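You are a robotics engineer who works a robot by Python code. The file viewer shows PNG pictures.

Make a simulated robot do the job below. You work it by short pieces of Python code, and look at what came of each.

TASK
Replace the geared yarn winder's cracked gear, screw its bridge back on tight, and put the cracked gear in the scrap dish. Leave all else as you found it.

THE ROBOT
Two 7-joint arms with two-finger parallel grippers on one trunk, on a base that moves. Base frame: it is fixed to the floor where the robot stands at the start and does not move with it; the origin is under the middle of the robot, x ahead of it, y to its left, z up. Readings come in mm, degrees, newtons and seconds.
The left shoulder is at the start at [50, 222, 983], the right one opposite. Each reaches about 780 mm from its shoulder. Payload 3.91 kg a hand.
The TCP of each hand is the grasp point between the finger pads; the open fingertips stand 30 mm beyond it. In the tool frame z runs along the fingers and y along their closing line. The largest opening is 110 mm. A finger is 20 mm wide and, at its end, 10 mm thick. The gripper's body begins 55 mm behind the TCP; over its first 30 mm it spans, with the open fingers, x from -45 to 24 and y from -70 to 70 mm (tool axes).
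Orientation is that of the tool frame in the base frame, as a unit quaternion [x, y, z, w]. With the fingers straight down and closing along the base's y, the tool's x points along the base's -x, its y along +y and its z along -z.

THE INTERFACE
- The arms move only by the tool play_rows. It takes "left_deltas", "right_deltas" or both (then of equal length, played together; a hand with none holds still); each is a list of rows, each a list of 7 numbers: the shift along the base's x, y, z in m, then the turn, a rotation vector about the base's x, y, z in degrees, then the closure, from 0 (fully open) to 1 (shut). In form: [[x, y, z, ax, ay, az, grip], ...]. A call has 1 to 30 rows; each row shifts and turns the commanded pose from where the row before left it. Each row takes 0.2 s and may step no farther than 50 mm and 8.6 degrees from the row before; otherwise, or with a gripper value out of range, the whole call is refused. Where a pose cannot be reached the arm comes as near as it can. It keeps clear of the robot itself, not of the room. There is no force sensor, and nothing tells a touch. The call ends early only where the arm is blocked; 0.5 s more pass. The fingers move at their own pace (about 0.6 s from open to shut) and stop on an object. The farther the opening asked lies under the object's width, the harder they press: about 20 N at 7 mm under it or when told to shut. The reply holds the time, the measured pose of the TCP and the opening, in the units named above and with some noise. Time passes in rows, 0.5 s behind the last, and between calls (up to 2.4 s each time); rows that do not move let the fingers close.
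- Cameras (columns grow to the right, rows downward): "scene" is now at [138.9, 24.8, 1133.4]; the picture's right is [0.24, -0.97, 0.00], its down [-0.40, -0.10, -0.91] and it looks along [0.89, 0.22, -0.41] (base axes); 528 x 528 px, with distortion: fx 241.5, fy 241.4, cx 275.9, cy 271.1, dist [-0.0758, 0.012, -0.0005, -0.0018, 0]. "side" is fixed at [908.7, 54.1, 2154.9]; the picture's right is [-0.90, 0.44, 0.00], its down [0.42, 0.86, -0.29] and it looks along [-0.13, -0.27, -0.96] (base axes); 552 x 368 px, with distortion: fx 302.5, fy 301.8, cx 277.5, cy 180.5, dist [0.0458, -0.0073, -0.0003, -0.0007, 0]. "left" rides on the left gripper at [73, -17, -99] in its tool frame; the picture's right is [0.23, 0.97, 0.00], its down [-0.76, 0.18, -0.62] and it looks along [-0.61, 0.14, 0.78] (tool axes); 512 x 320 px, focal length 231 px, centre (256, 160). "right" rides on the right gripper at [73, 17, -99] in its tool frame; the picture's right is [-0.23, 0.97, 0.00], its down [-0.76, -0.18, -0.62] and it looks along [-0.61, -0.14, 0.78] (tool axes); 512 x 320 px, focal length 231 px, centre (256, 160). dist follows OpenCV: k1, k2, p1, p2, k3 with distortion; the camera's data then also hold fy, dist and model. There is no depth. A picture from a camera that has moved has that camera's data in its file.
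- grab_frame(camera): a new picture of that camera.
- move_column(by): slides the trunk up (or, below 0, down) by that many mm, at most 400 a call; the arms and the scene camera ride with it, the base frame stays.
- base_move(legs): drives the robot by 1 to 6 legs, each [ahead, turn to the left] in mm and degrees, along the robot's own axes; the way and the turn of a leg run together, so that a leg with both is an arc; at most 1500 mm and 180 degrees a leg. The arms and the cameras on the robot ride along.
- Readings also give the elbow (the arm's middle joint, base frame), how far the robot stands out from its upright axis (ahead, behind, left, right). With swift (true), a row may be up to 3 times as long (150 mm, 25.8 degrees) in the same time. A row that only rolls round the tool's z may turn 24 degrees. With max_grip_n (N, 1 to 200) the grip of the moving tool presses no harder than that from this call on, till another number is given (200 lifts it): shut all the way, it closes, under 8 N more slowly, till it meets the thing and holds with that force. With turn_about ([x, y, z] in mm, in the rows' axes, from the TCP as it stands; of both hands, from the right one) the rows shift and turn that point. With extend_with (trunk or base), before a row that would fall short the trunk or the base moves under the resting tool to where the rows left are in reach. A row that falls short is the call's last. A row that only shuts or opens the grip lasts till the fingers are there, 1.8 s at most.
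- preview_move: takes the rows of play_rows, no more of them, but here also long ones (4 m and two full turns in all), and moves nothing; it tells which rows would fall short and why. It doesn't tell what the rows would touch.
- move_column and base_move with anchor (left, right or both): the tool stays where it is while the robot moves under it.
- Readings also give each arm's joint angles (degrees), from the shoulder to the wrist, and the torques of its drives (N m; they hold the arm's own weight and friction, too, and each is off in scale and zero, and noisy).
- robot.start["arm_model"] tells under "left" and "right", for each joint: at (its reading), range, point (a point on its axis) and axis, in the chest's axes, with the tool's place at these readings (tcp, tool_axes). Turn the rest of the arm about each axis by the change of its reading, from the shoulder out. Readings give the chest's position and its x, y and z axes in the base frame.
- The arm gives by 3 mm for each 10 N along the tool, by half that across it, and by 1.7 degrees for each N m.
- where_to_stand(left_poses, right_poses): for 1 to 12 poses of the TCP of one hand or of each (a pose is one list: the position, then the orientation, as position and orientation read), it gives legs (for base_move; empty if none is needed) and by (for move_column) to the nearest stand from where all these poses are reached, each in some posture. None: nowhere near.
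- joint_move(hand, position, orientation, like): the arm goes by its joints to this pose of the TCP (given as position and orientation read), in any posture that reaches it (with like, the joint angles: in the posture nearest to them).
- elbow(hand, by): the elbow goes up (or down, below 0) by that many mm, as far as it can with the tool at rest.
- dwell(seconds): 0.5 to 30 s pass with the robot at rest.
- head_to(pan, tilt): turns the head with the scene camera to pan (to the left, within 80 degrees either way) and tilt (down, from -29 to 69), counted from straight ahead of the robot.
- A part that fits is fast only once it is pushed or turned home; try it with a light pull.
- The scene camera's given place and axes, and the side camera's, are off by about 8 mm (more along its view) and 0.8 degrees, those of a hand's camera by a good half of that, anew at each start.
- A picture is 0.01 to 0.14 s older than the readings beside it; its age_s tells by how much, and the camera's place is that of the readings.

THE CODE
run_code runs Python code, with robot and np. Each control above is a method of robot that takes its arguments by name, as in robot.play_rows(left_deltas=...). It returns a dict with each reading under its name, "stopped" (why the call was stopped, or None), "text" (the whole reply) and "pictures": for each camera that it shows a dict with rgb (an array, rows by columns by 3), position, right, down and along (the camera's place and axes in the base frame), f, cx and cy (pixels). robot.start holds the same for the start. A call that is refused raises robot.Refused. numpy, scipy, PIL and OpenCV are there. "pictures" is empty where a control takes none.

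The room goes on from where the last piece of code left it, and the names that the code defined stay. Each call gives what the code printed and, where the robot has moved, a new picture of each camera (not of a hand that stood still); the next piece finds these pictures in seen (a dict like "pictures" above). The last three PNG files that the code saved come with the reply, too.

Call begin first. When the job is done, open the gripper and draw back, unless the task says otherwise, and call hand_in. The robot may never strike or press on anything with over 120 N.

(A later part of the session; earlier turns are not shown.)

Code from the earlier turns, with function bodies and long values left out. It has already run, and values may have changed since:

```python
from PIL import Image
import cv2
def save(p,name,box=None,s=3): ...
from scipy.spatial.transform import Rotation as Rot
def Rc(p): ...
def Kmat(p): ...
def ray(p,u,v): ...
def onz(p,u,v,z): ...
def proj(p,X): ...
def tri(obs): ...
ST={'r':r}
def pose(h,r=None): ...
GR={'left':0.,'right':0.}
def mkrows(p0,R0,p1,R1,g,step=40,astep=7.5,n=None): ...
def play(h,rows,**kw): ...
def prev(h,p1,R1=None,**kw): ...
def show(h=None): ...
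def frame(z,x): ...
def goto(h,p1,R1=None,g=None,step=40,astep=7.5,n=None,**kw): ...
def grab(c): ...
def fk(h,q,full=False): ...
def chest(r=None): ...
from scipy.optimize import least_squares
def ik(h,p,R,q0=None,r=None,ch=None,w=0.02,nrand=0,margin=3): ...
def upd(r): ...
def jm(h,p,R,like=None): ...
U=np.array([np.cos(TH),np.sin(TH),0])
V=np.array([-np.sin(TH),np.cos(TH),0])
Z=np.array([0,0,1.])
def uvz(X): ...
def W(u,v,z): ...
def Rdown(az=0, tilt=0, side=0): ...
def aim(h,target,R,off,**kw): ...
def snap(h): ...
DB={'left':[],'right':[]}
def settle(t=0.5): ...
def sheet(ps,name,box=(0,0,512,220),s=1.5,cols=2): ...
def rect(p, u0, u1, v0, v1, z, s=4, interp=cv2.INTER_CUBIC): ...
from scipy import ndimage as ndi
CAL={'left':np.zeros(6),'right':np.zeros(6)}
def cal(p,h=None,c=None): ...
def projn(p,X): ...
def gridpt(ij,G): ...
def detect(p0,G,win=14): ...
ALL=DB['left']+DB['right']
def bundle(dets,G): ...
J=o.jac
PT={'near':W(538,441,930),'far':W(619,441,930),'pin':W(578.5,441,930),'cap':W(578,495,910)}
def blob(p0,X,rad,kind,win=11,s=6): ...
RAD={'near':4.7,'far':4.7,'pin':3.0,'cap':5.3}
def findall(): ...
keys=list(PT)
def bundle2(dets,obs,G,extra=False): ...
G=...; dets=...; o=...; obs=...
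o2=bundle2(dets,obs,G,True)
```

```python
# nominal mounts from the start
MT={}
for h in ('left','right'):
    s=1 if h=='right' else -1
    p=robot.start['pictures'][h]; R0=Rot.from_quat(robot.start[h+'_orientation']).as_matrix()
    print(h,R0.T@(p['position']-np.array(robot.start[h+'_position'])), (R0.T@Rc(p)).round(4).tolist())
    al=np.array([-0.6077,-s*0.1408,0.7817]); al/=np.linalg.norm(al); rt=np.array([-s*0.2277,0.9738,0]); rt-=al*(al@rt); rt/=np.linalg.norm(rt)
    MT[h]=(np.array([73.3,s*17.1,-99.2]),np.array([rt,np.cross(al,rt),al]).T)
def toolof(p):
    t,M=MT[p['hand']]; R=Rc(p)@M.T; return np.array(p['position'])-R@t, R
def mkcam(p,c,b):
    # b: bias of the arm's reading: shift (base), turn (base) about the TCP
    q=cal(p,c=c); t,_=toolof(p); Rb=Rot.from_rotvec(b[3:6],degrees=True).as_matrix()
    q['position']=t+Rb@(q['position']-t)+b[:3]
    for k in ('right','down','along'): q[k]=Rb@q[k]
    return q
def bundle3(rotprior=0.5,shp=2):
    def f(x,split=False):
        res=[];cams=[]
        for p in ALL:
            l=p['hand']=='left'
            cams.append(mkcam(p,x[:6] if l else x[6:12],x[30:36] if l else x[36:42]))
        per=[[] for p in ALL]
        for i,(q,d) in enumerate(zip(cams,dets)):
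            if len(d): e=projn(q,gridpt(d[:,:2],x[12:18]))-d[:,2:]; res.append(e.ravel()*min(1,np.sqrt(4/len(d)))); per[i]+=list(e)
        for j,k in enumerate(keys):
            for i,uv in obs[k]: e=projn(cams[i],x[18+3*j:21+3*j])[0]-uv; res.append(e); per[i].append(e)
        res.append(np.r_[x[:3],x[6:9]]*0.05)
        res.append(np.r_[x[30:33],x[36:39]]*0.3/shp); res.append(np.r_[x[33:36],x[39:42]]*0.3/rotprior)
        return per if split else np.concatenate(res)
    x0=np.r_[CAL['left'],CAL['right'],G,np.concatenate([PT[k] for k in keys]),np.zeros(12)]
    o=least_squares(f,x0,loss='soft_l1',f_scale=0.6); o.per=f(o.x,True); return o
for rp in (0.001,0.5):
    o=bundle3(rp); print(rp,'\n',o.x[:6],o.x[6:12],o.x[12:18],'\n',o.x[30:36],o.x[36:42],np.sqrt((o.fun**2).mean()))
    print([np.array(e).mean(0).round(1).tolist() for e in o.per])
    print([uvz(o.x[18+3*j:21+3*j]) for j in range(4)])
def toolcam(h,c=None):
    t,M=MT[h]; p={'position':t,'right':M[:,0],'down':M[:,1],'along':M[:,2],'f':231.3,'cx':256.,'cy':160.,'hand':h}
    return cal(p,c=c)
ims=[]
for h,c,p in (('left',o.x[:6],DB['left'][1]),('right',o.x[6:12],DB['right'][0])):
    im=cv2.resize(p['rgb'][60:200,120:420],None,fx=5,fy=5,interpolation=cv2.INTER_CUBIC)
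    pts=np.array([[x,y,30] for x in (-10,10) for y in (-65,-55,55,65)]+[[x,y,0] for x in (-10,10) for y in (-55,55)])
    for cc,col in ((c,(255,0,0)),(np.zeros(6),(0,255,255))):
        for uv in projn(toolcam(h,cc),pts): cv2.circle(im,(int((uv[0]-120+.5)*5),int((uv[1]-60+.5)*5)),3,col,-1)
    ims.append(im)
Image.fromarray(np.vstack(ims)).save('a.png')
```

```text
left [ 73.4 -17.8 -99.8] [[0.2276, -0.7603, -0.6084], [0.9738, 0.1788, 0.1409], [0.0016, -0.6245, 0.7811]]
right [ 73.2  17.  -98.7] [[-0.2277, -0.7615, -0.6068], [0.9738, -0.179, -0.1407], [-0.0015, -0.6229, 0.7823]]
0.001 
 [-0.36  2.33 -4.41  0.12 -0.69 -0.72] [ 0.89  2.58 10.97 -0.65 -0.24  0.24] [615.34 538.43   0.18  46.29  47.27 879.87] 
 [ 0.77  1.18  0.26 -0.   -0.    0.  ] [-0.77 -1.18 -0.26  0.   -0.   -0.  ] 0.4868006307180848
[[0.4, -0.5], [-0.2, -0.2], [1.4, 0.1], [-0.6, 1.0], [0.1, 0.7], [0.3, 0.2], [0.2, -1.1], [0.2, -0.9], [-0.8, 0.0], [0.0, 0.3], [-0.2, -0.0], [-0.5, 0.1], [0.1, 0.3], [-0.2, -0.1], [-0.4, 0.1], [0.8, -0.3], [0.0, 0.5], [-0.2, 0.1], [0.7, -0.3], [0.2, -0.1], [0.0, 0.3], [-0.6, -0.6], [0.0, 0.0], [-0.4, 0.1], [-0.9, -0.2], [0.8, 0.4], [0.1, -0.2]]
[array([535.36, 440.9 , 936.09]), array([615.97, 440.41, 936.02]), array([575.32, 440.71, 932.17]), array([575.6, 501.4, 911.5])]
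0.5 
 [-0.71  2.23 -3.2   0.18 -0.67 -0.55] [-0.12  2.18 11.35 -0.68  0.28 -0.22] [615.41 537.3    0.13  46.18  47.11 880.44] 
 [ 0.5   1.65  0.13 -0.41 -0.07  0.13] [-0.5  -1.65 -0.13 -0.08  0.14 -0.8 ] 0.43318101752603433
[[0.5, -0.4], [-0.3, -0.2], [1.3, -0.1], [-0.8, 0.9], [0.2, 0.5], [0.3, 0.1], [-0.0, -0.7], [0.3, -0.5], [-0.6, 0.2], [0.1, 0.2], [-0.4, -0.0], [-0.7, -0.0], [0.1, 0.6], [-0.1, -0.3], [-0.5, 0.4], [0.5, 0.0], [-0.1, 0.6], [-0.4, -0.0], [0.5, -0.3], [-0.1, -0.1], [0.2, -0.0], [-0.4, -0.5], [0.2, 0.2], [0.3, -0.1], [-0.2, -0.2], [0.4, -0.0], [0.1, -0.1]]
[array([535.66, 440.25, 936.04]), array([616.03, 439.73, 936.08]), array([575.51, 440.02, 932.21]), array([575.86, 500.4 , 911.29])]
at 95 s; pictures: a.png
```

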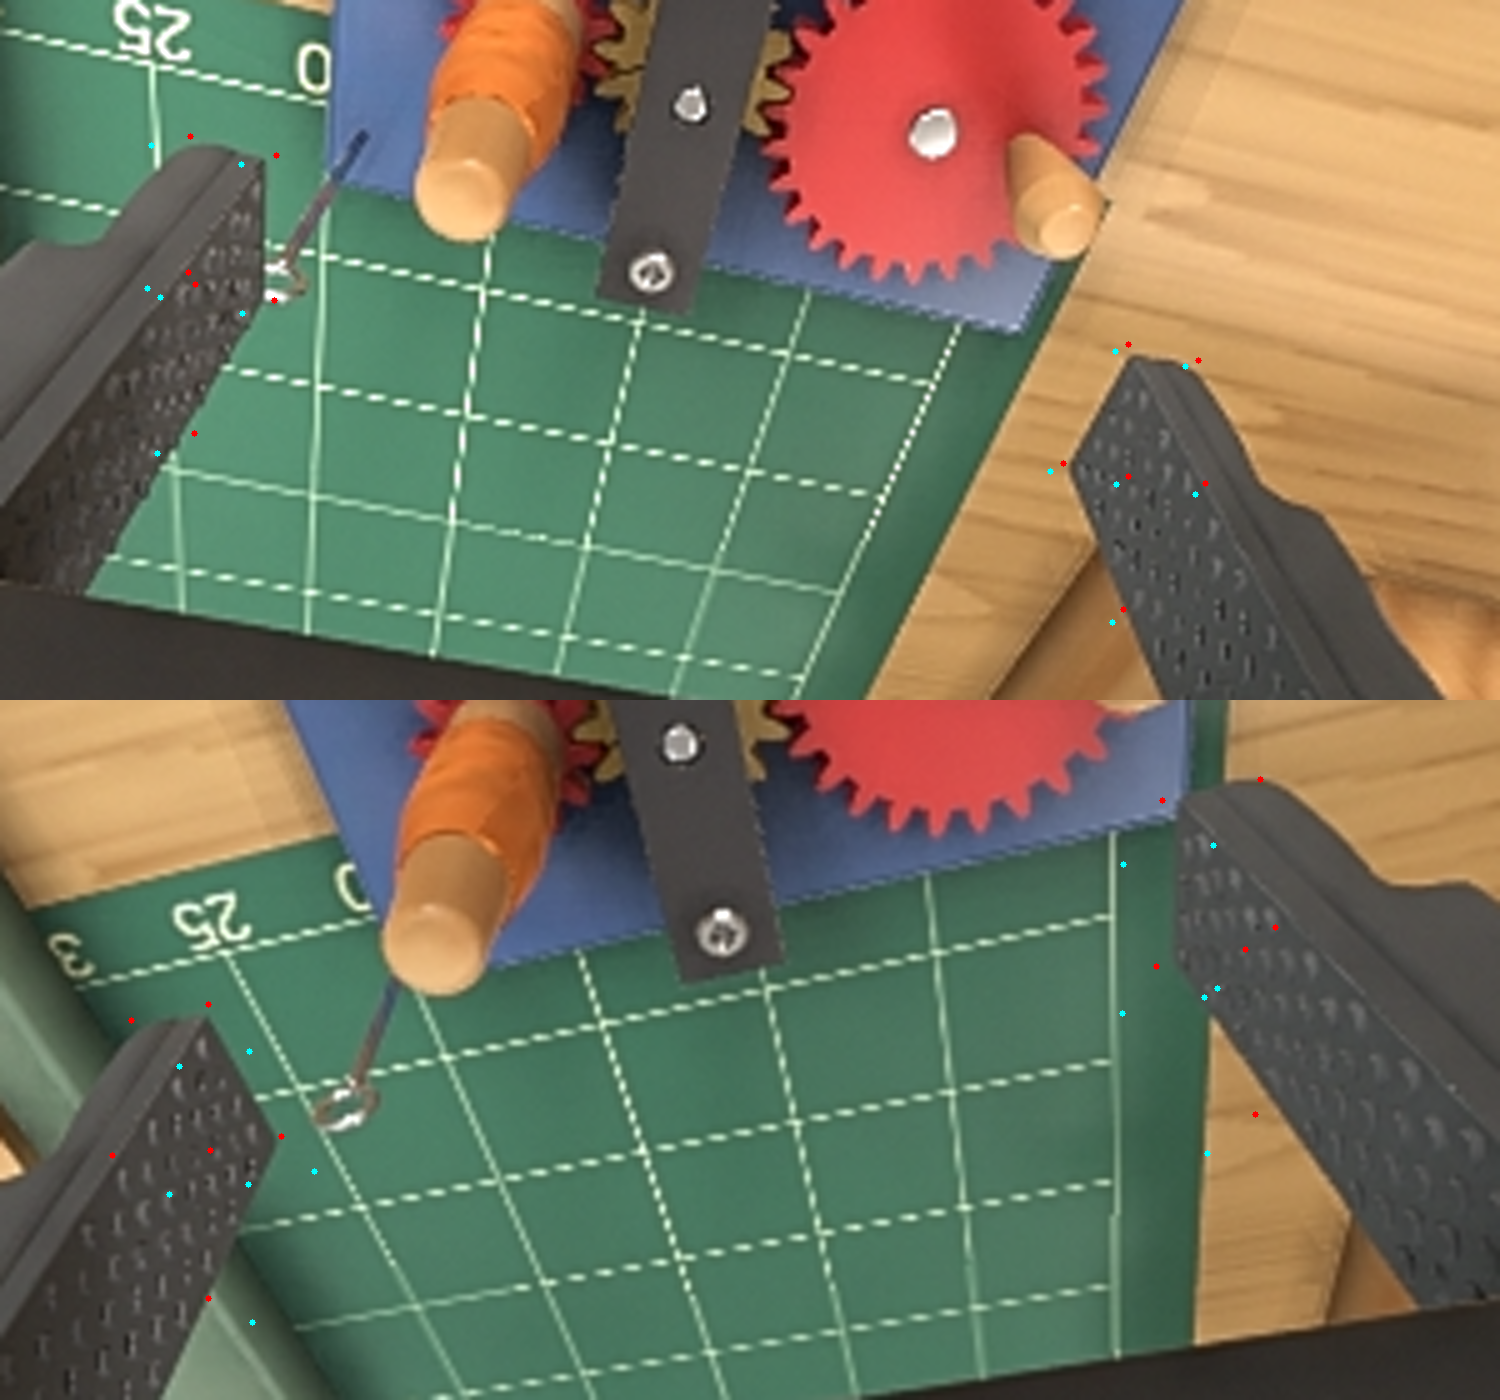

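```python
o=bundle3(0.001); CAL['left']=o.x[:6];CAL['right']=o.x[6:12];G=o.x[12:18]
BI={'left':o.x[30:33].copy(),'right':o.x[36:39].copy()}
for j,k in enumerate(keys): PT[k]=o.x[18+3*j:21+3*j].copy()
def C(p):
    q=cal(p); q['position']=q['position']+BI[p['hand']]; return q
def pose(h,r=None):
    r=r or ST['r']; return np.array(r[h+'_position'],float)+BI[h], Rot.from_quat(r[h+'_orientation'])
def snap(h,keep=False):
    p=robot.grab_frame(camera=h)['pictures'][h]; p['hand']=h
    q=C(p); q['raw']={k:v for k,v in p.items()}; q['tcp'],q['Rt']=pose(h); q['q']=ST['r'][h+'_joint angles']
    return q
def relcam(q):
    R=q['Rt'].as_matrix(); return R.T@(q['raw']['position']+BI[q['hand']]-q['tcp']), (Rot.from_matrix(R.T@Rc(q['raw'])@MT[q['hand']][1].T).as_rotvec(degrees=True))
def show(h=None):
    r=ST['r']
    for hh in ([h] if h else ['left','right']):
        p,R=pose(hh); M=R.as_matrix()
        print(hh,uvz(p),'x',uvz(M[:,0]).round(3).tolist(),'z',uvz(M[:,2]).round(3).tolist(),'open',r[hh+'_opening'],'q',r[hh+'_joint angles'])
TV=[]
for tgt,az,off in [(W(555,90,895),0,[0,0,120]),(W(555,90,895),-60,[0,0,120]),(W(555,90,895),-170,[0,0,120]),(W(620,160,895),-170,[0,0,110]),(W(620,160,895),-60,[0,0,110]),(W(545,-127,900),-60,[0,0,110]),(W(545,-127,900),20,[0,0,110])]:
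    if len(TV)==0: goto('right',W(555,200,1150),Rdown(0))
    aim('right',tgt,Rdown(az),off); settle(); TV.append(snap('right')); show('right'); print(relcam(TV[-1]))
sheet(TV,'a.png')
```

```text
right [ 555.53   92.   1014.24] x [-1.0, -0.004, -0.0] z [0.0, -0.002, -1.0] open 110.1 q [97.7, 60.2, -105.1, 114.5, -90.0, 80.8, -128.5]
(array([ 73.31,  18.6 , -99.26]), array([-0.09,  0.12,  0.06]))
right [ 556.35   88.27 1014.34] x [-0.501, 0.865, 0.003] z [-0.004, 0.001, -1.0] open 110.1 q [98.2, 60.4, -106.2, 113.8, -89.9, 80.2, -69.2]
(array([ 73.54,  17.87, -96.52]), array([ 0.1 , -0.05, -0.01]))
right [ 556.83   91.27 1013.94] x [0.985, 0.17, -0.002] z [-0.001, -0.002, -1.0] open 110.1 q [97.2, 60.2, -105.0, 113.8, -90.2, 80.8, 41.5]
(array([ 73.96,  16.65, -98.7 ]), array([ 0.06, -0.17,  0.01]))
right [ 619.48  161.39 1006.34] x [0.985, 0.17, -0.004] z [-0.004, -0.001, -1.0] open 110.1 q [95.8, 41.6, -104.8, 98.1, -87.0, 78.9, 43.9]
(array([ 73.35,  16.52, -97.99]), array([-0.01, -0.01,  0.13]))
right [ 619.28  157.85 1004.74] x [-0.503, 0.864, 0.002] z [-0.002, 0.001, -1.0] open 110.1 q [94.8, 42.1, -104.0, 98.2, -87.8, 79.0, -66.8]
(array([ 75.49,  17.22, -98.9 ]), array([ 0.08,  0.06, -0.07]))
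right [ 543.16 -126.01 1009.84] x [-0.503, 0.864, 0.002] z [-0.002, 0.001, -1.0] open 110.1 q [94.6, 82.1, -101.2, 94.4, -89.8, 83.4, -109.9]
(array([  72.94,   18.21, -100.11]), array([ 0.13,  0.11, -0.05]))
NOTE: right hand out of reach, approached as far as the arm can row 10 (row 10: joint 7 at its end (1 is at the shoulder); short by 1.0 mm and 7.0 degrees)
right [ 546.33 -124.75 1010.74] x [-0.999, -0.055, 0.0] z [0.0, 0.0, -1.0] open 110.1 q [91.7, 81.6, -98.5, 94.0, -90.2, 83.1, -172.7]
(array([ 72.74,  17.57, -97.7 ]), array([ 0.02,  0.03, -0.02]))
at 116 s; pictures: scene, right, side, a.png
```

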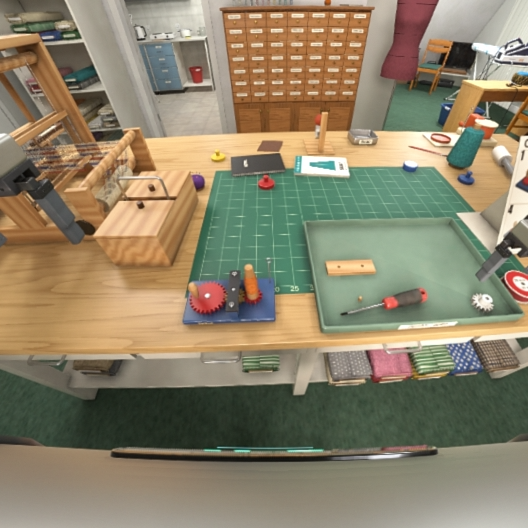

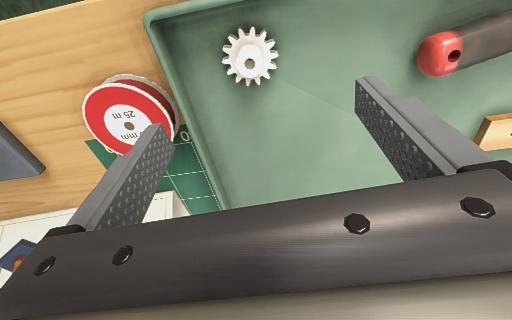

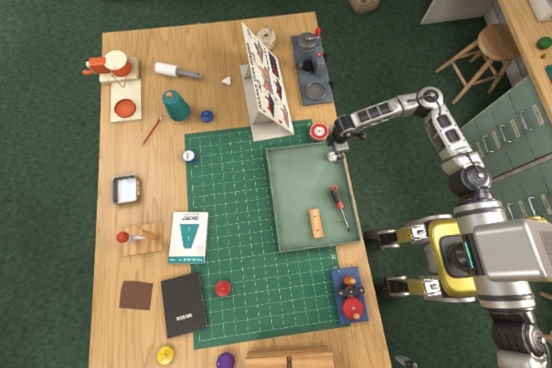

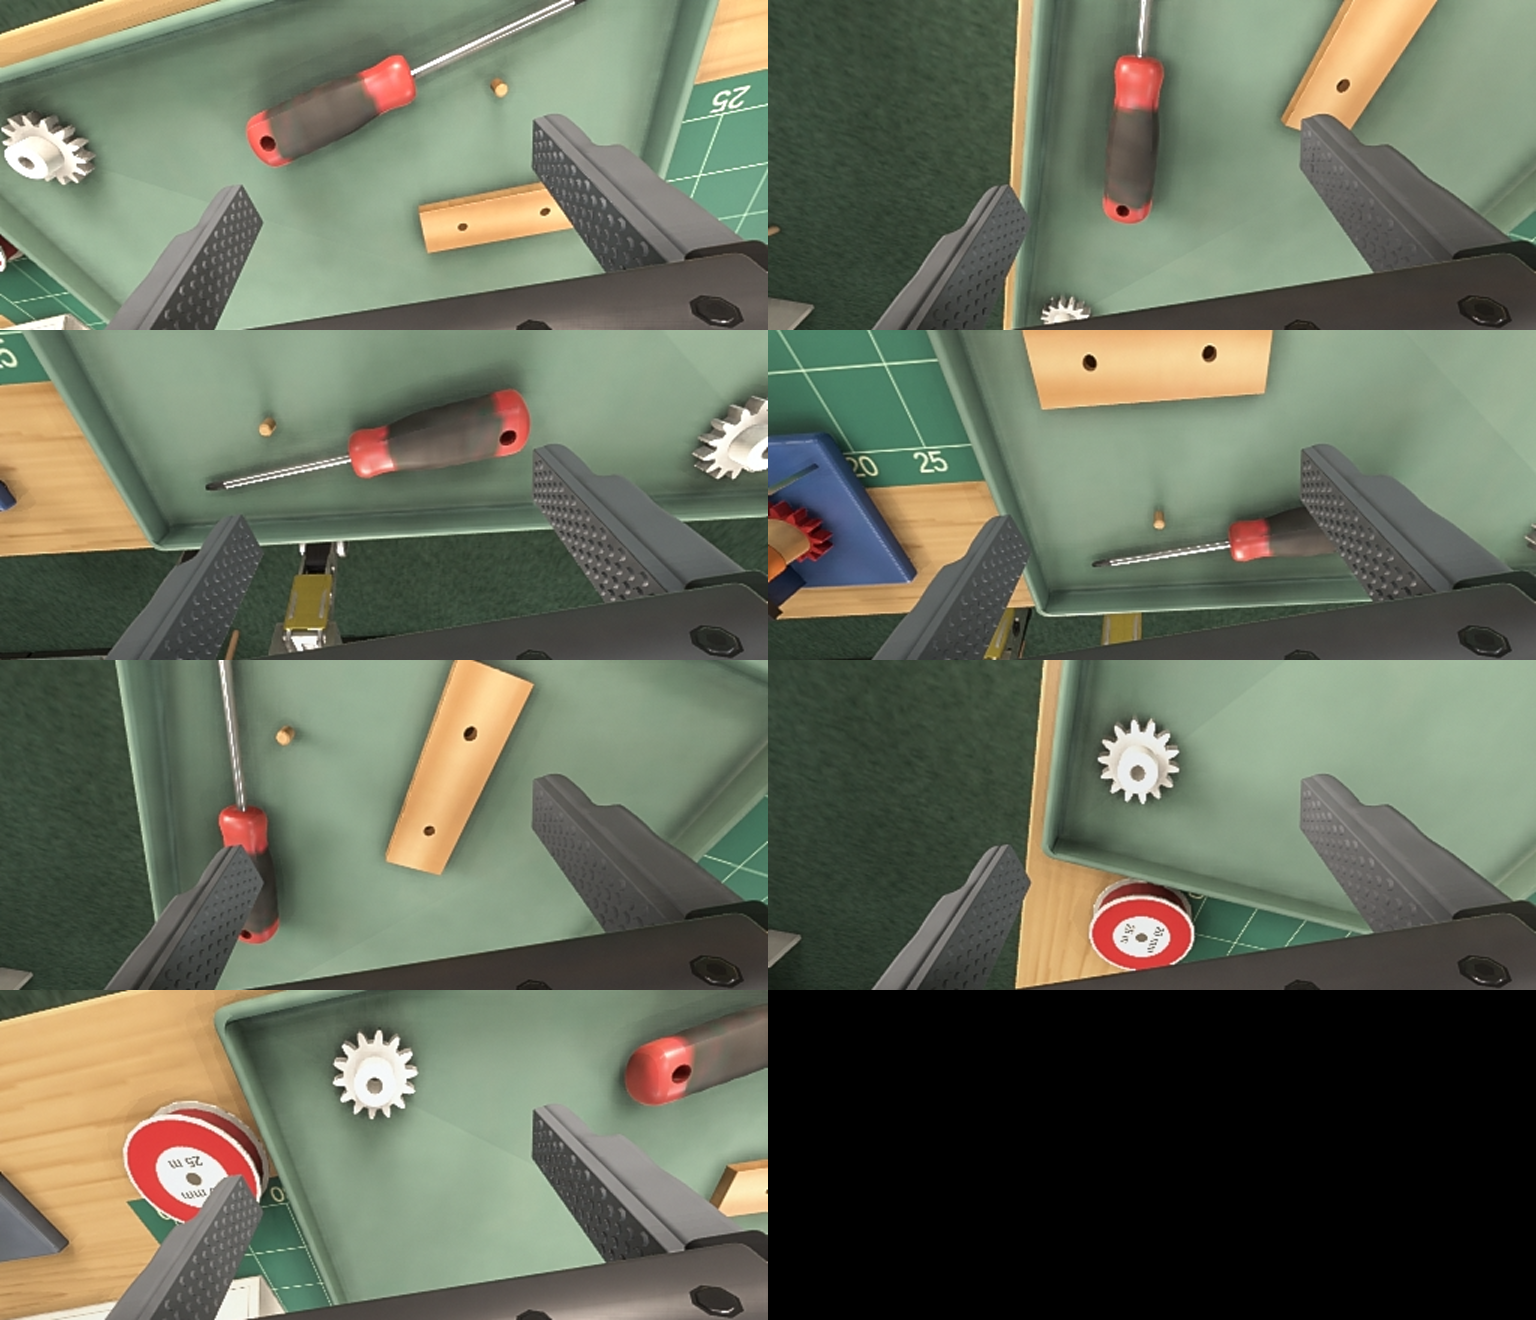

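```python
goto('right',W(600,200,1080),Rdown(-20)); goto('right',W(600,400,1090),Rdown(-20)); aim('right',W(600,440,935),Rdown(-20),[0,0,140]); settle()
def imgpos(q):
    # true shift of the camera from the pictures, with its turn taken as read
    p=q['raw']; d=detect(p,G,5); Xs=list(gridpt(d[:,:2],G)); uv=list(d[:,2:])
    for k in keys:
        a,_=blob(p,PT[k],RAD[k],k)
        if a is not None: Xs.append(PT[k]); uv.append(a)
    Xs=np.array(Xs);uv=np.array(uv)
    def f(x):
        qq=dict(q); qq['position']=q['position']+x; return (projn(qq,Xs)-uv).ravel()
    return least_squares(f,np.zeros(3),loss='soft_l1',f_scale=0.4).x
cum=np.zeros(3); base=None
for d in [(0,0,0),(0,0,0),(.5,0,0),(.5,0,0),(.5,0,0),(.5,0,0),(0,1,0),(0,1,0),(-1,0,0),(-1,0,0),(0,-2,0),(0,0,2),(0,0,-2),(20,0,0),(-20,0,0),(0,20,0),(0,-20,0)]:
    play('right',[list(W(*d)/1000)+[0,0,0,0]]); cum+=d
    q=snap('right'); t,R=toolof(q['raw']); t=t+BI['right']; dd=imgpos(q)
    if base is None: base=t.copy()
    print(cum,'tcp',uvz(q['tcp']-base)-cum,'cam',uvz(t-base)-cum,'img',uvz(t+dd-base)-cum,'zaxis',(uvz(R[:,2])[:2]*57.3), ST['r']['chest position'])
```

```text
[0. 0. 0.] tcp [-0.1  -0.41  0.99] cam [0. 0. 0.] img [-0.23  0.09  0.58] zaxis [0.22 0.04] [272.3, 290.5, 1237.0]
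[0. 0. 0.] tcp [-0.07 -0.5   1.09] cam [ 0.04 -0.11  0.  ] img [-0.15  0.02  0.49] zaxis [0.22 0.04] [272.3, 290.5, 1237.0]
[0.5 0.  0. ] tcp [1.42 0.79 1.99] cam [ 0.97 -0.47 -1.1 ] img [0.89 0.12 0.96] zaxis [0.1  0.01] [272.3, 290.5, 1237.0]
[1. 0. 0.] tcp [0.8  0.85 1.89] cam [ 0.34 -0.39 -1.2 ] img [0.26 0.18 0.85] zaxis [ 0.1 -0. ] [272.3, 290.5, 1237.0]
[1.5 0.  0. ] tcp [-0.02 -0.09  0.69] cam [ 0.19 -0.49  0.68] img [ 0.69 -0.06  0.89] zaxis [0.13 0.07] [272.3, 290.5, 1237.0]
[2. 0. 0.] tcp [0.27 0.38 1.69] cam [0.95 1.09 0.49] img [0.89 1.27 0.72] zaxis [ 0.15 -0.04] [272.3, 290.6, 1237.0]
[2. 1. 0.] tcp [-0.08 -0.21  1.79] cam [0.62 0.51 0.59] img [0.52 0.67 0.55] zaxis [ 0.17 -0.02] [272.3, 290.5, 1237.0]
[2. 2. 0.] tcp [1.29 0.08 0.79] cam [ 0.74  0.67 -0.48] img [0.58 0.85 0.21] zaxis [ 0.08 -0.04] [272.3, 290.5, 1237.0]
[1. 2. 0.] tcp [ 2.32 -0.01  0.69] cam [ 1.78  0.58 -0.58] img [ 1.77  0.78 -0.08] zaxis [ 0.09 -0.03] [272.3, 290.5, 1237.0]
[0. 2. 0.] tcp [0.85 0.12 1.19] cam [2.51 0.91 1.06] img [1.63 0.68 0.8 ] zaxis [0.12 0.08] [272.3, 290.5, 1237.0]
[0. 0. 0.] tcp [1.61 0.47 0.99] cam [ 2.7  0.8 -1. ] img [1.7  0.45 0.25] zaxis [0.07 0.1 ] [272.3, 290.4, 1237.0]
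[0. 0. 2.] tcp [1.1  0.1  0.29] cam [ 1.92  0.42 -0.2 ] img [1.6  0.56 0.45] zaxis [0.07 0.12] [272.3, 290.5, 1237.0]
[0. 0. 0.] tcp [1.64 1.33 0.39] cam [2.05 1.2  0.16] img [1.43 0.3  0.59] zaxis [0.14 0.1 ] [272.3, 290.5, 1237.0]
[20.  0.  0.] tcp [ 0.45 -0.77  1.19] cam [-0.03 -0.95 -0.33] img [ 0.34 -0.39  1.23] zaxis [-0.15  0.09] [272.1, 290.5, 1237.0]
[0. 0. 0.] tcp [ 1.19 -1.14  0.29] cam [ 1.07  0.4  -0.92] img [ 0.7   0.53 -0.11] zaxis [-0.04 -0.05] [272.4, 290.5, 1237.0]
[ 0. 20.  0.] tcp [ 1.46 -0.93  0.39] cam [ 1.95 -0.22 -0.32] img [ 1.36  0.64 -0.21] zaxis [-0.04 -0.05] [272.3, 290.4, 1237.0]
[0. 0. 0.] tcp [ 1.1  -1.48  0.29] cam [ 1.38 -0.21  0.5 ] img [ 1.55 -0.8  -0.27] zaxis [0.08 0.12] [272.3, 290.5, 1237.0]
at 130 s; pictures: scene, right, side
```

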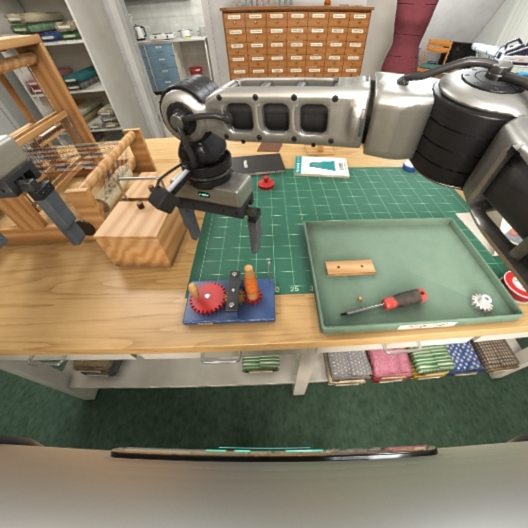

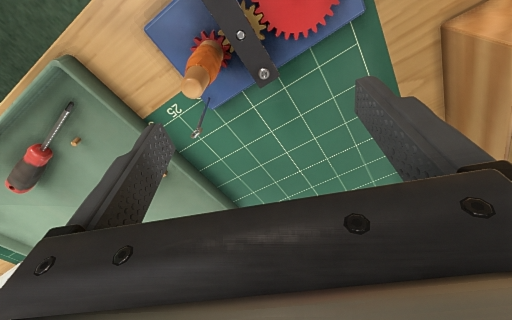

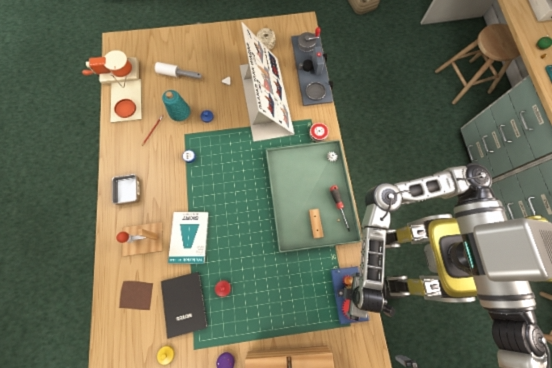

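```python
CMD={h:list(pose(h)) for h in ('left','right')}
def short(r): return bool(r.get('stopped')) or any('out of reach' in k for k in r)
def integrate(h,rows,ta=None):
    p,R=CMD[h]
    off=None if ta is None else R.inv().apply(ta)
    for row in rows:
        dR=Rot.from_rotvec(row[3:6],degrees=True); d=np.array(row[:3])*1000
        if off is None: p=p+d; R=dR*R
        else: c=p+R.apply(off)+d; R=dR*R; p=c-R.apply(off)
    CMD[h]=[p,R]
def sync(h,gain=1.):
    p,R=pose(h); p0,R0=CMD[h]
    CMD[h]=[p0+gain*(p-p0), Rot.from_rotvec((R*R0.inv()).as_rotvec()*gain)*R0]
def play(h,rows,blend=0.,**kw):
    r=None
    for i in range(0,len(rows),30):
        rr=[[float(x) for x in row] for row in rows[i:i+30]]
        r=upd(robot.play_rows(**{h+'_deltas':rr},**kw))
        integrate(h,rr); GR[h]=rr[-1][6]
        if short(r): sync(h); break
    if blend and not short(r): sync(h,blend)
    return r
def goto(h,p1,R1=None,g=None,step=40,astep=7.5,n=None,blend=0.,**kw):
    p0,R0=CMD[h]; R1=R0 if R1 is None else R1
    if g is not None: GR[h]=g
    return play(h,mkrows(p0,R0,p1,R1,GR[h],step,astep,n),blend,**kw)
def rel(h,du=0,dv=0,dz=0,**kw): return goto(h,CMD[h][0]+W(du,dv,dz),**kw)
def jm(h,p,R,like=None):
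    kw={} if like is None else {'like':[float(x) for x in like]}
    r=upd(robot.joint_move(hand=h,position=[float(x) for x in np.array(p)-BI[h]],orientation=[float(x) for x in R.as_quat()],**kw))
    CMD[h]=[np.array(p,float),R]
    if short(r): sync(h)
    return r
def grip(h,g,n=1,**kw):
    return play(h,[[0,0,0,0,0,0,g]]*n,**kw)
def gw(mm): return float(np.clip(1-mm/110.,0,1))
def err(h):
    p,R=pose(h); return uvz(p-CMD[h][0]), uvz((R*CMD[h][1].inv()).as_rotvec(degrees=True))
def rectg(p,u0,u1,v0,v1,z,s=4,grid=10):
    im=rect(p,u0,u1,v0,v1,z,s).copy()
    for u in range(int(np.ceil(u0/grid))*grid,int(u1)+1,grid):
        y=int(round((u1-u)*s)); cv2.line(im,(0,y),(6,y),(255,255,0),1); cv2.putText(im,str(u),(8,y+4),0,0.38,(255,255,0),1)
    for v in range(int(np.ceil(v0/grid))*grid,int(v1)+1,grid):
        x=int(round((v1-v)*s)); cv2.line(im,(x,0),(x,6),(255,255,0),1); cv2.putText(im,str(v),(x-11,18),0,0.38,(255,255,0),1)
        for u in range(int(np.ceil(u0/grid))*grid,int(u1)+1,grid): cv2.circle(im,(x,int(round((u1-u)*s))),0,(0,255,255),-1)
    return im
def out(ims,name='a.png',cols=1):
    ims=list(ims)
    while len(ims)%cols: ims.append(ims[0]*0)
    Image.fromarray(np.vstack([np.hstack(ims[i:i+cols]) for i in range(0,len(ims),cols)])).save(name)
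out([rectg(TV[i],490,600,-10,240,898,4.5) for i in (0,2,4)])
```

```text
at 130 s; pictures: a.png
```

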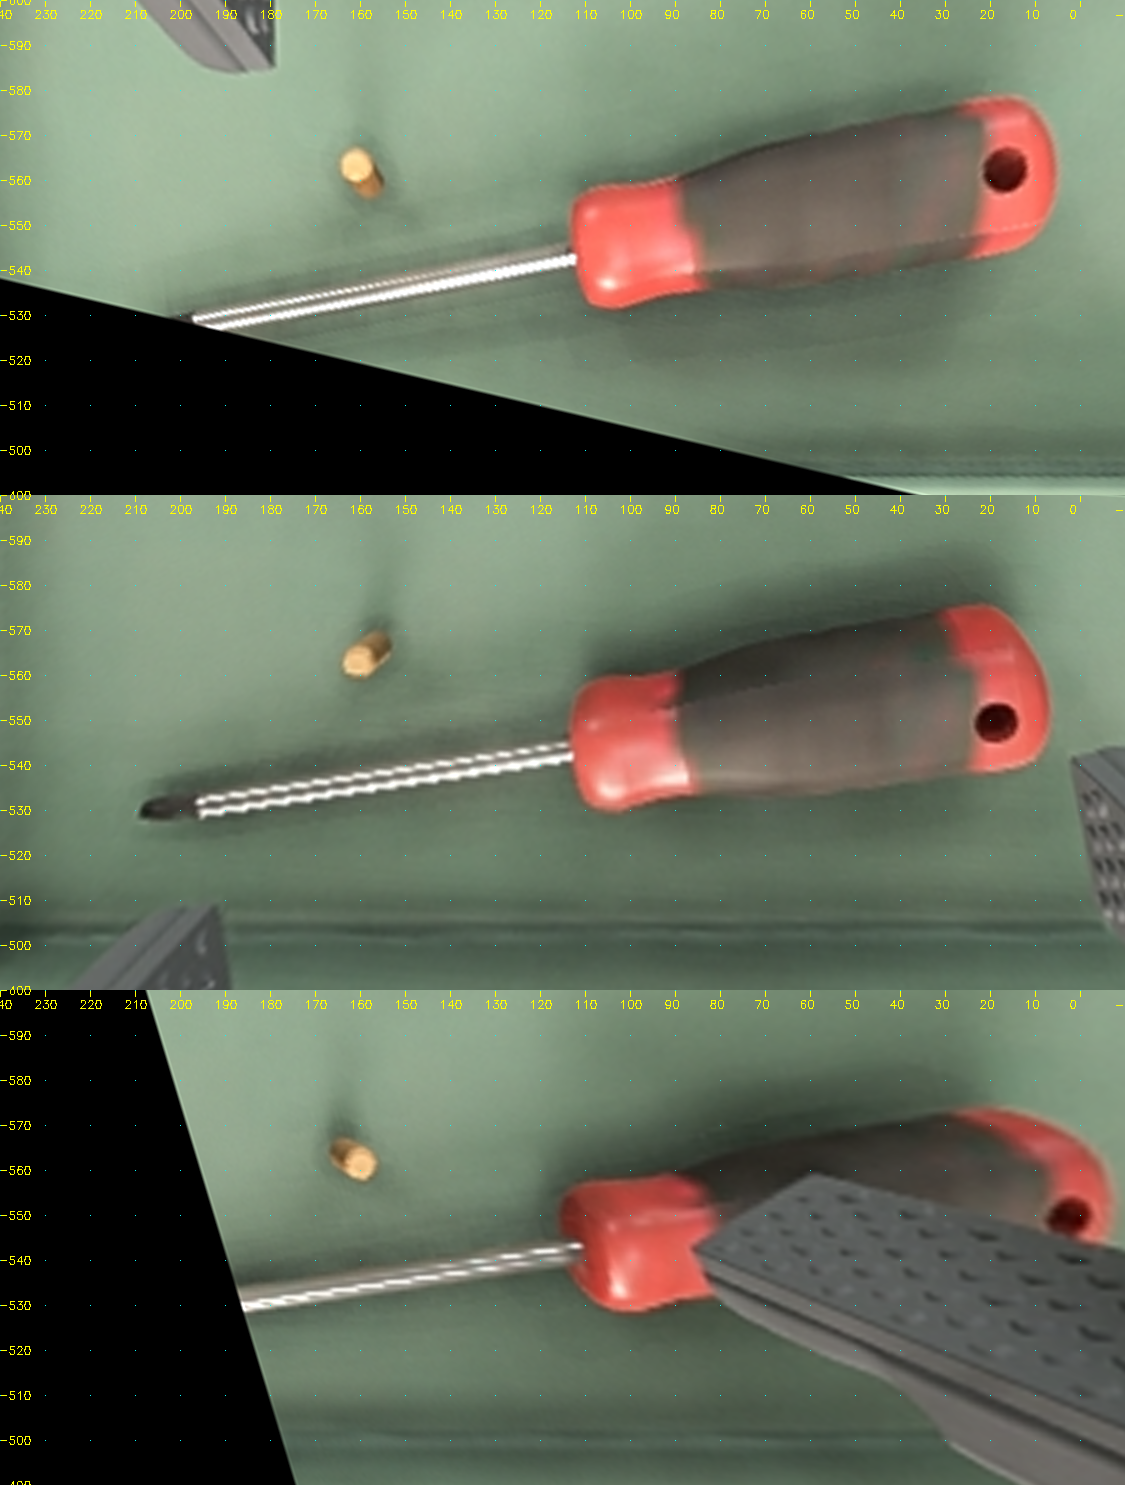

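```python
SD_dir=W(-15.5,95.5,0); SD_dir/=np.linalg.norm(SD_dir); SD_front=W(543.8,112.5,898)
SDg=SD_front-SD_dir*17
Rpick=frame([0,0,-1],SD_dir)
goto('right',W(560,250,1090),Rdown(-50),blend=0.3)
goto('right',SDg+Z*110,Rpick,g=gw(48),blend=0.3)
goto('right',SDg+Z*62,blend=0.2); settle(); print(err('right')); show('right')
q=snap('right')
def mark(q,pts,col=(0,255,0),box=(100,0,420,200),s=4,im=None):
    if im is None: im=cv2.resize(q['rgb'][box[1]:box[3],box[0]:box[2]],None,fx=s,fy=s,interpolation=cv2.INTER_CUBIC)
    if len(pts):
        for uv in projn(q,np.array(pts)): cv2.circle(im,(int(round((uv[0]-box[0]+.5)*s-.5)),int(round((uv[1]-box[1]+.5)*s-.5))),2,col,-1)
    return im
Rp=Rpick.as_matrix()
out([mark(q,[SDg+Rp[:,0]*x+Rp[:,1]*y for x in (-10,10) for y in (-24,0,24)]+[SD_front+SD_dir*s_ for s_ in (0,20,40,-108)])])
```

```text
(array([-0.27, -0.56,  1.33]), array([-0.15,  0.17,  0.07]))
right [546.37  95.19 961.14] x [-0.16, 0.987, -0.003] z [-0.005, -0.004, -1.0] open 47.7 q [89.8, 59.5, -106.7, 114.2, -97.1, 74.9, -45.4]
at 134 s; pictures: scene, right, side, a.png
```

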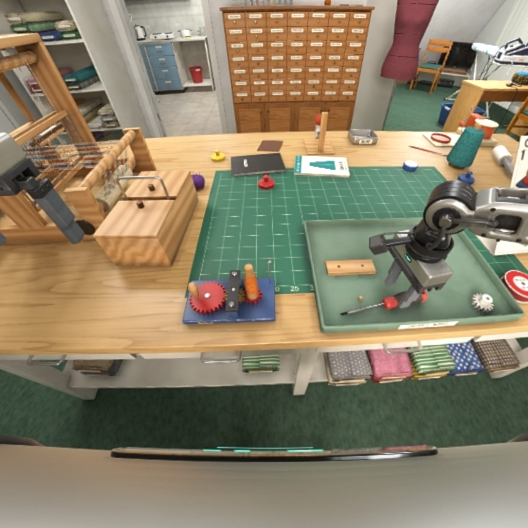

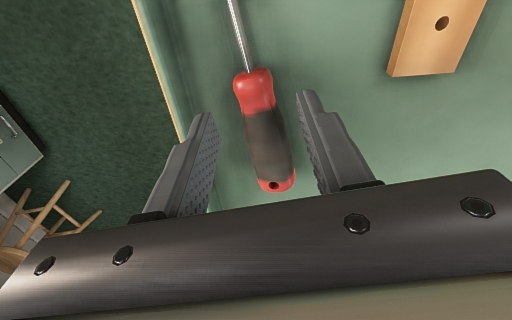

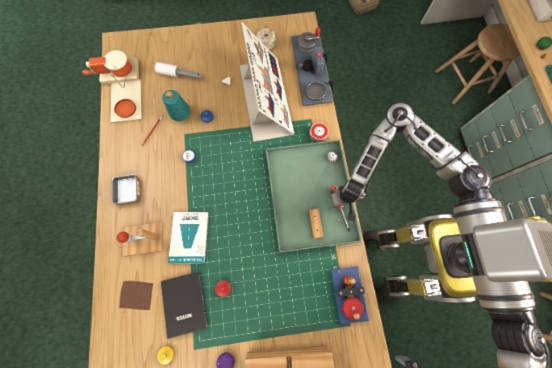

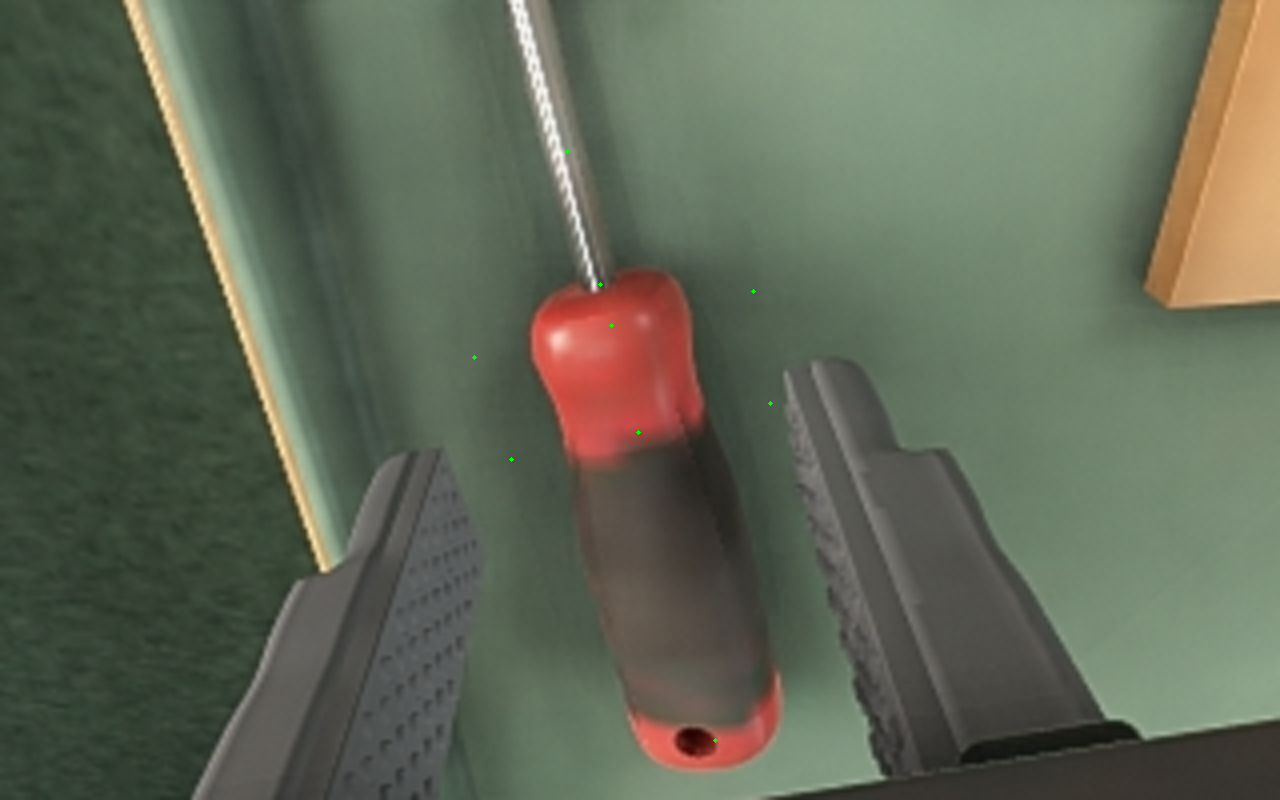

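```python
SDg=SD_front-SD_dir*20
goto('right',SDg+Z*19,step=15); print(err('right'))
r=grip('right',1.0); r=grip('right',1.0,2); print(r['right_opening'],err('right'))
PICK=(CMD['right'][0].copy(),CMD['right'][1])
q0=snap('right')
rel('right',dz=60,step=15); show('right')
q=snap('right')
out([mark(q0,[],s=3),mark(q,[],s=3)],cols=2)
```

```text
(array([-2.21,  2.43,  0.24]), array([ 0.  ,  0.21, -0.09]))
26.5 (array([-2.03,  2.49,  0.14]), array([ 0.  ,  0.21, -0.09]))
right [545.29  93.99 977.64] x [-0.157, 0.988, -0.0] z [-0.005, -0.001, -1.0] open 26.5 q [91.5, 60.3, -105.6, 115.1, -95.4, 77.0, -45.8]
at 138 s; pictures: scene, right, side, a.png
```

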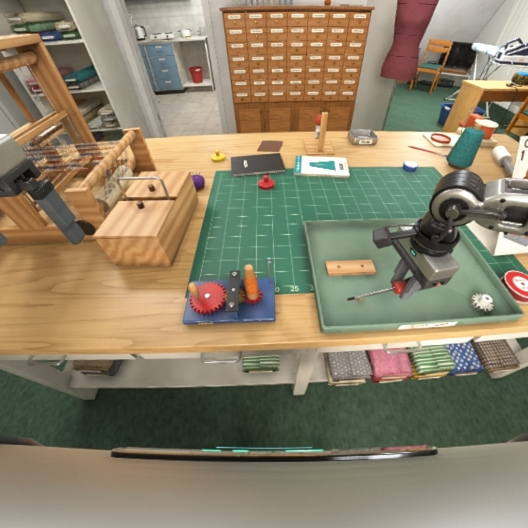

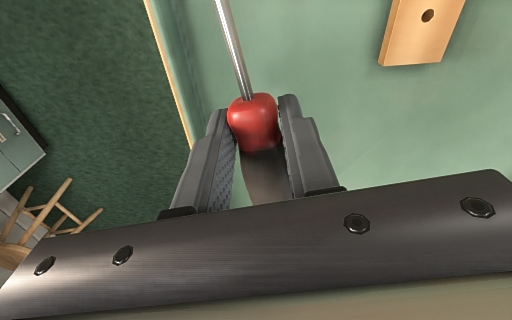

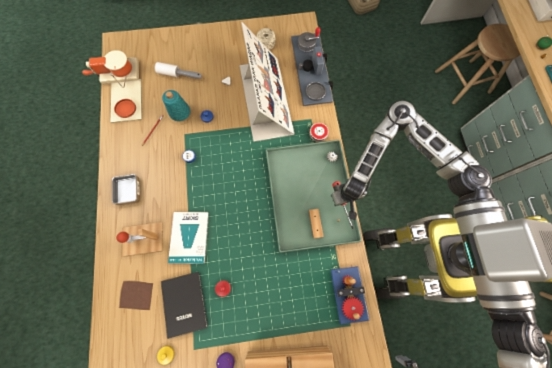

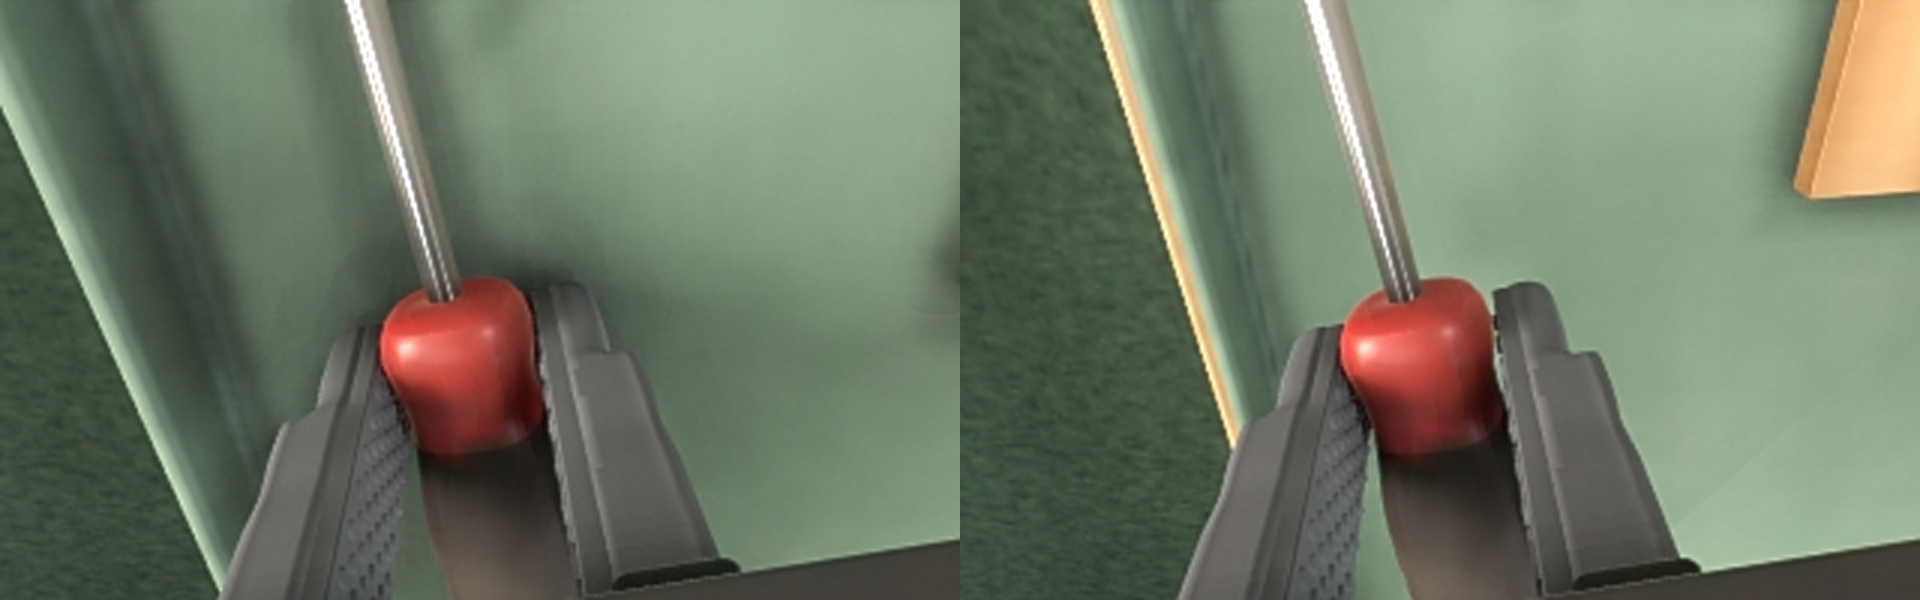

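```python
rel('right',dz=110)
RH=frame(V,-Z)
print(prev('right',W(570,245,1075),RH)['text'])
goto('right',W(570,245,1075),RH,blend=0.3); settle(); show('right'); print(err('right'))
HAX=CMD['right'][0]+V*19
goto('left',W(570,480,1240),Rdown(-60),blend=0.3); show('left')
LV=[]
for az in (-80,0,80):
    goto('left',HAX+Z*(88+75),Rdown(az),blend=0.3); settle(); LV.append(snap('left')); show('left')
out([mark(q,[HAX+Z*z for z in (88,-20,-117)],s=3,box=(130,0,400,200)) for q in LV],cols=2)
```

```text
every row is in reach
right [ 568.89  245.88 1074.94] x [0.0, 0.0, -1.0] z [0.004, 1.0, 0.0] open 26.5 q [90.5, 56.4, -120.6, 102.0, -159.9, -51.7, -128.9]
(array([-0.76,  0.56, -0.07]), array([-0.03,  0.05, -0.25]))
left [ 571.27  479.3  1239.76] x [-0.494, 0.87, 0.004] z [-0.003, 0.003, -1.0] open 110.0 q [117.0, 34.7, -86.3, 97.6, -64.6, 105.6, -171.4]
NOTE: left hand out of reach, approached as far as the arm can row 5 (row 5: joint 6, 7 at its end (1 is at the shoulder); short by 24.0 mm and 2.0 degrees)
left [ 569.93  325.71 1237.56] x [-0.273, 0.962, 0.001] z [-0.002, 0.001, -1.0] open 110.0 q [103.1, 4.7, -68.0, 79.8, -80.2, 114.7, -172.3]
left [ 569.43  262.24 1238.16] x [-1.0, 0.0, -0.004] z [0.004, 0.003, -1.0] open 110.0 q [117.3, -4.8, -87.2, 66.2, -65.1, 101.1, -104.0]
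left [ 569.96  260.95 1238.16] x [-0.175, -0.984, -0.003] z [-0.0, 0.003, -1.0] open 110.0 q [124.5, -5.2, -97.9, 66.0, -54.3, 94.6, -28.1]
at 154 s; pictures: scene, right, left, side, a.png
```

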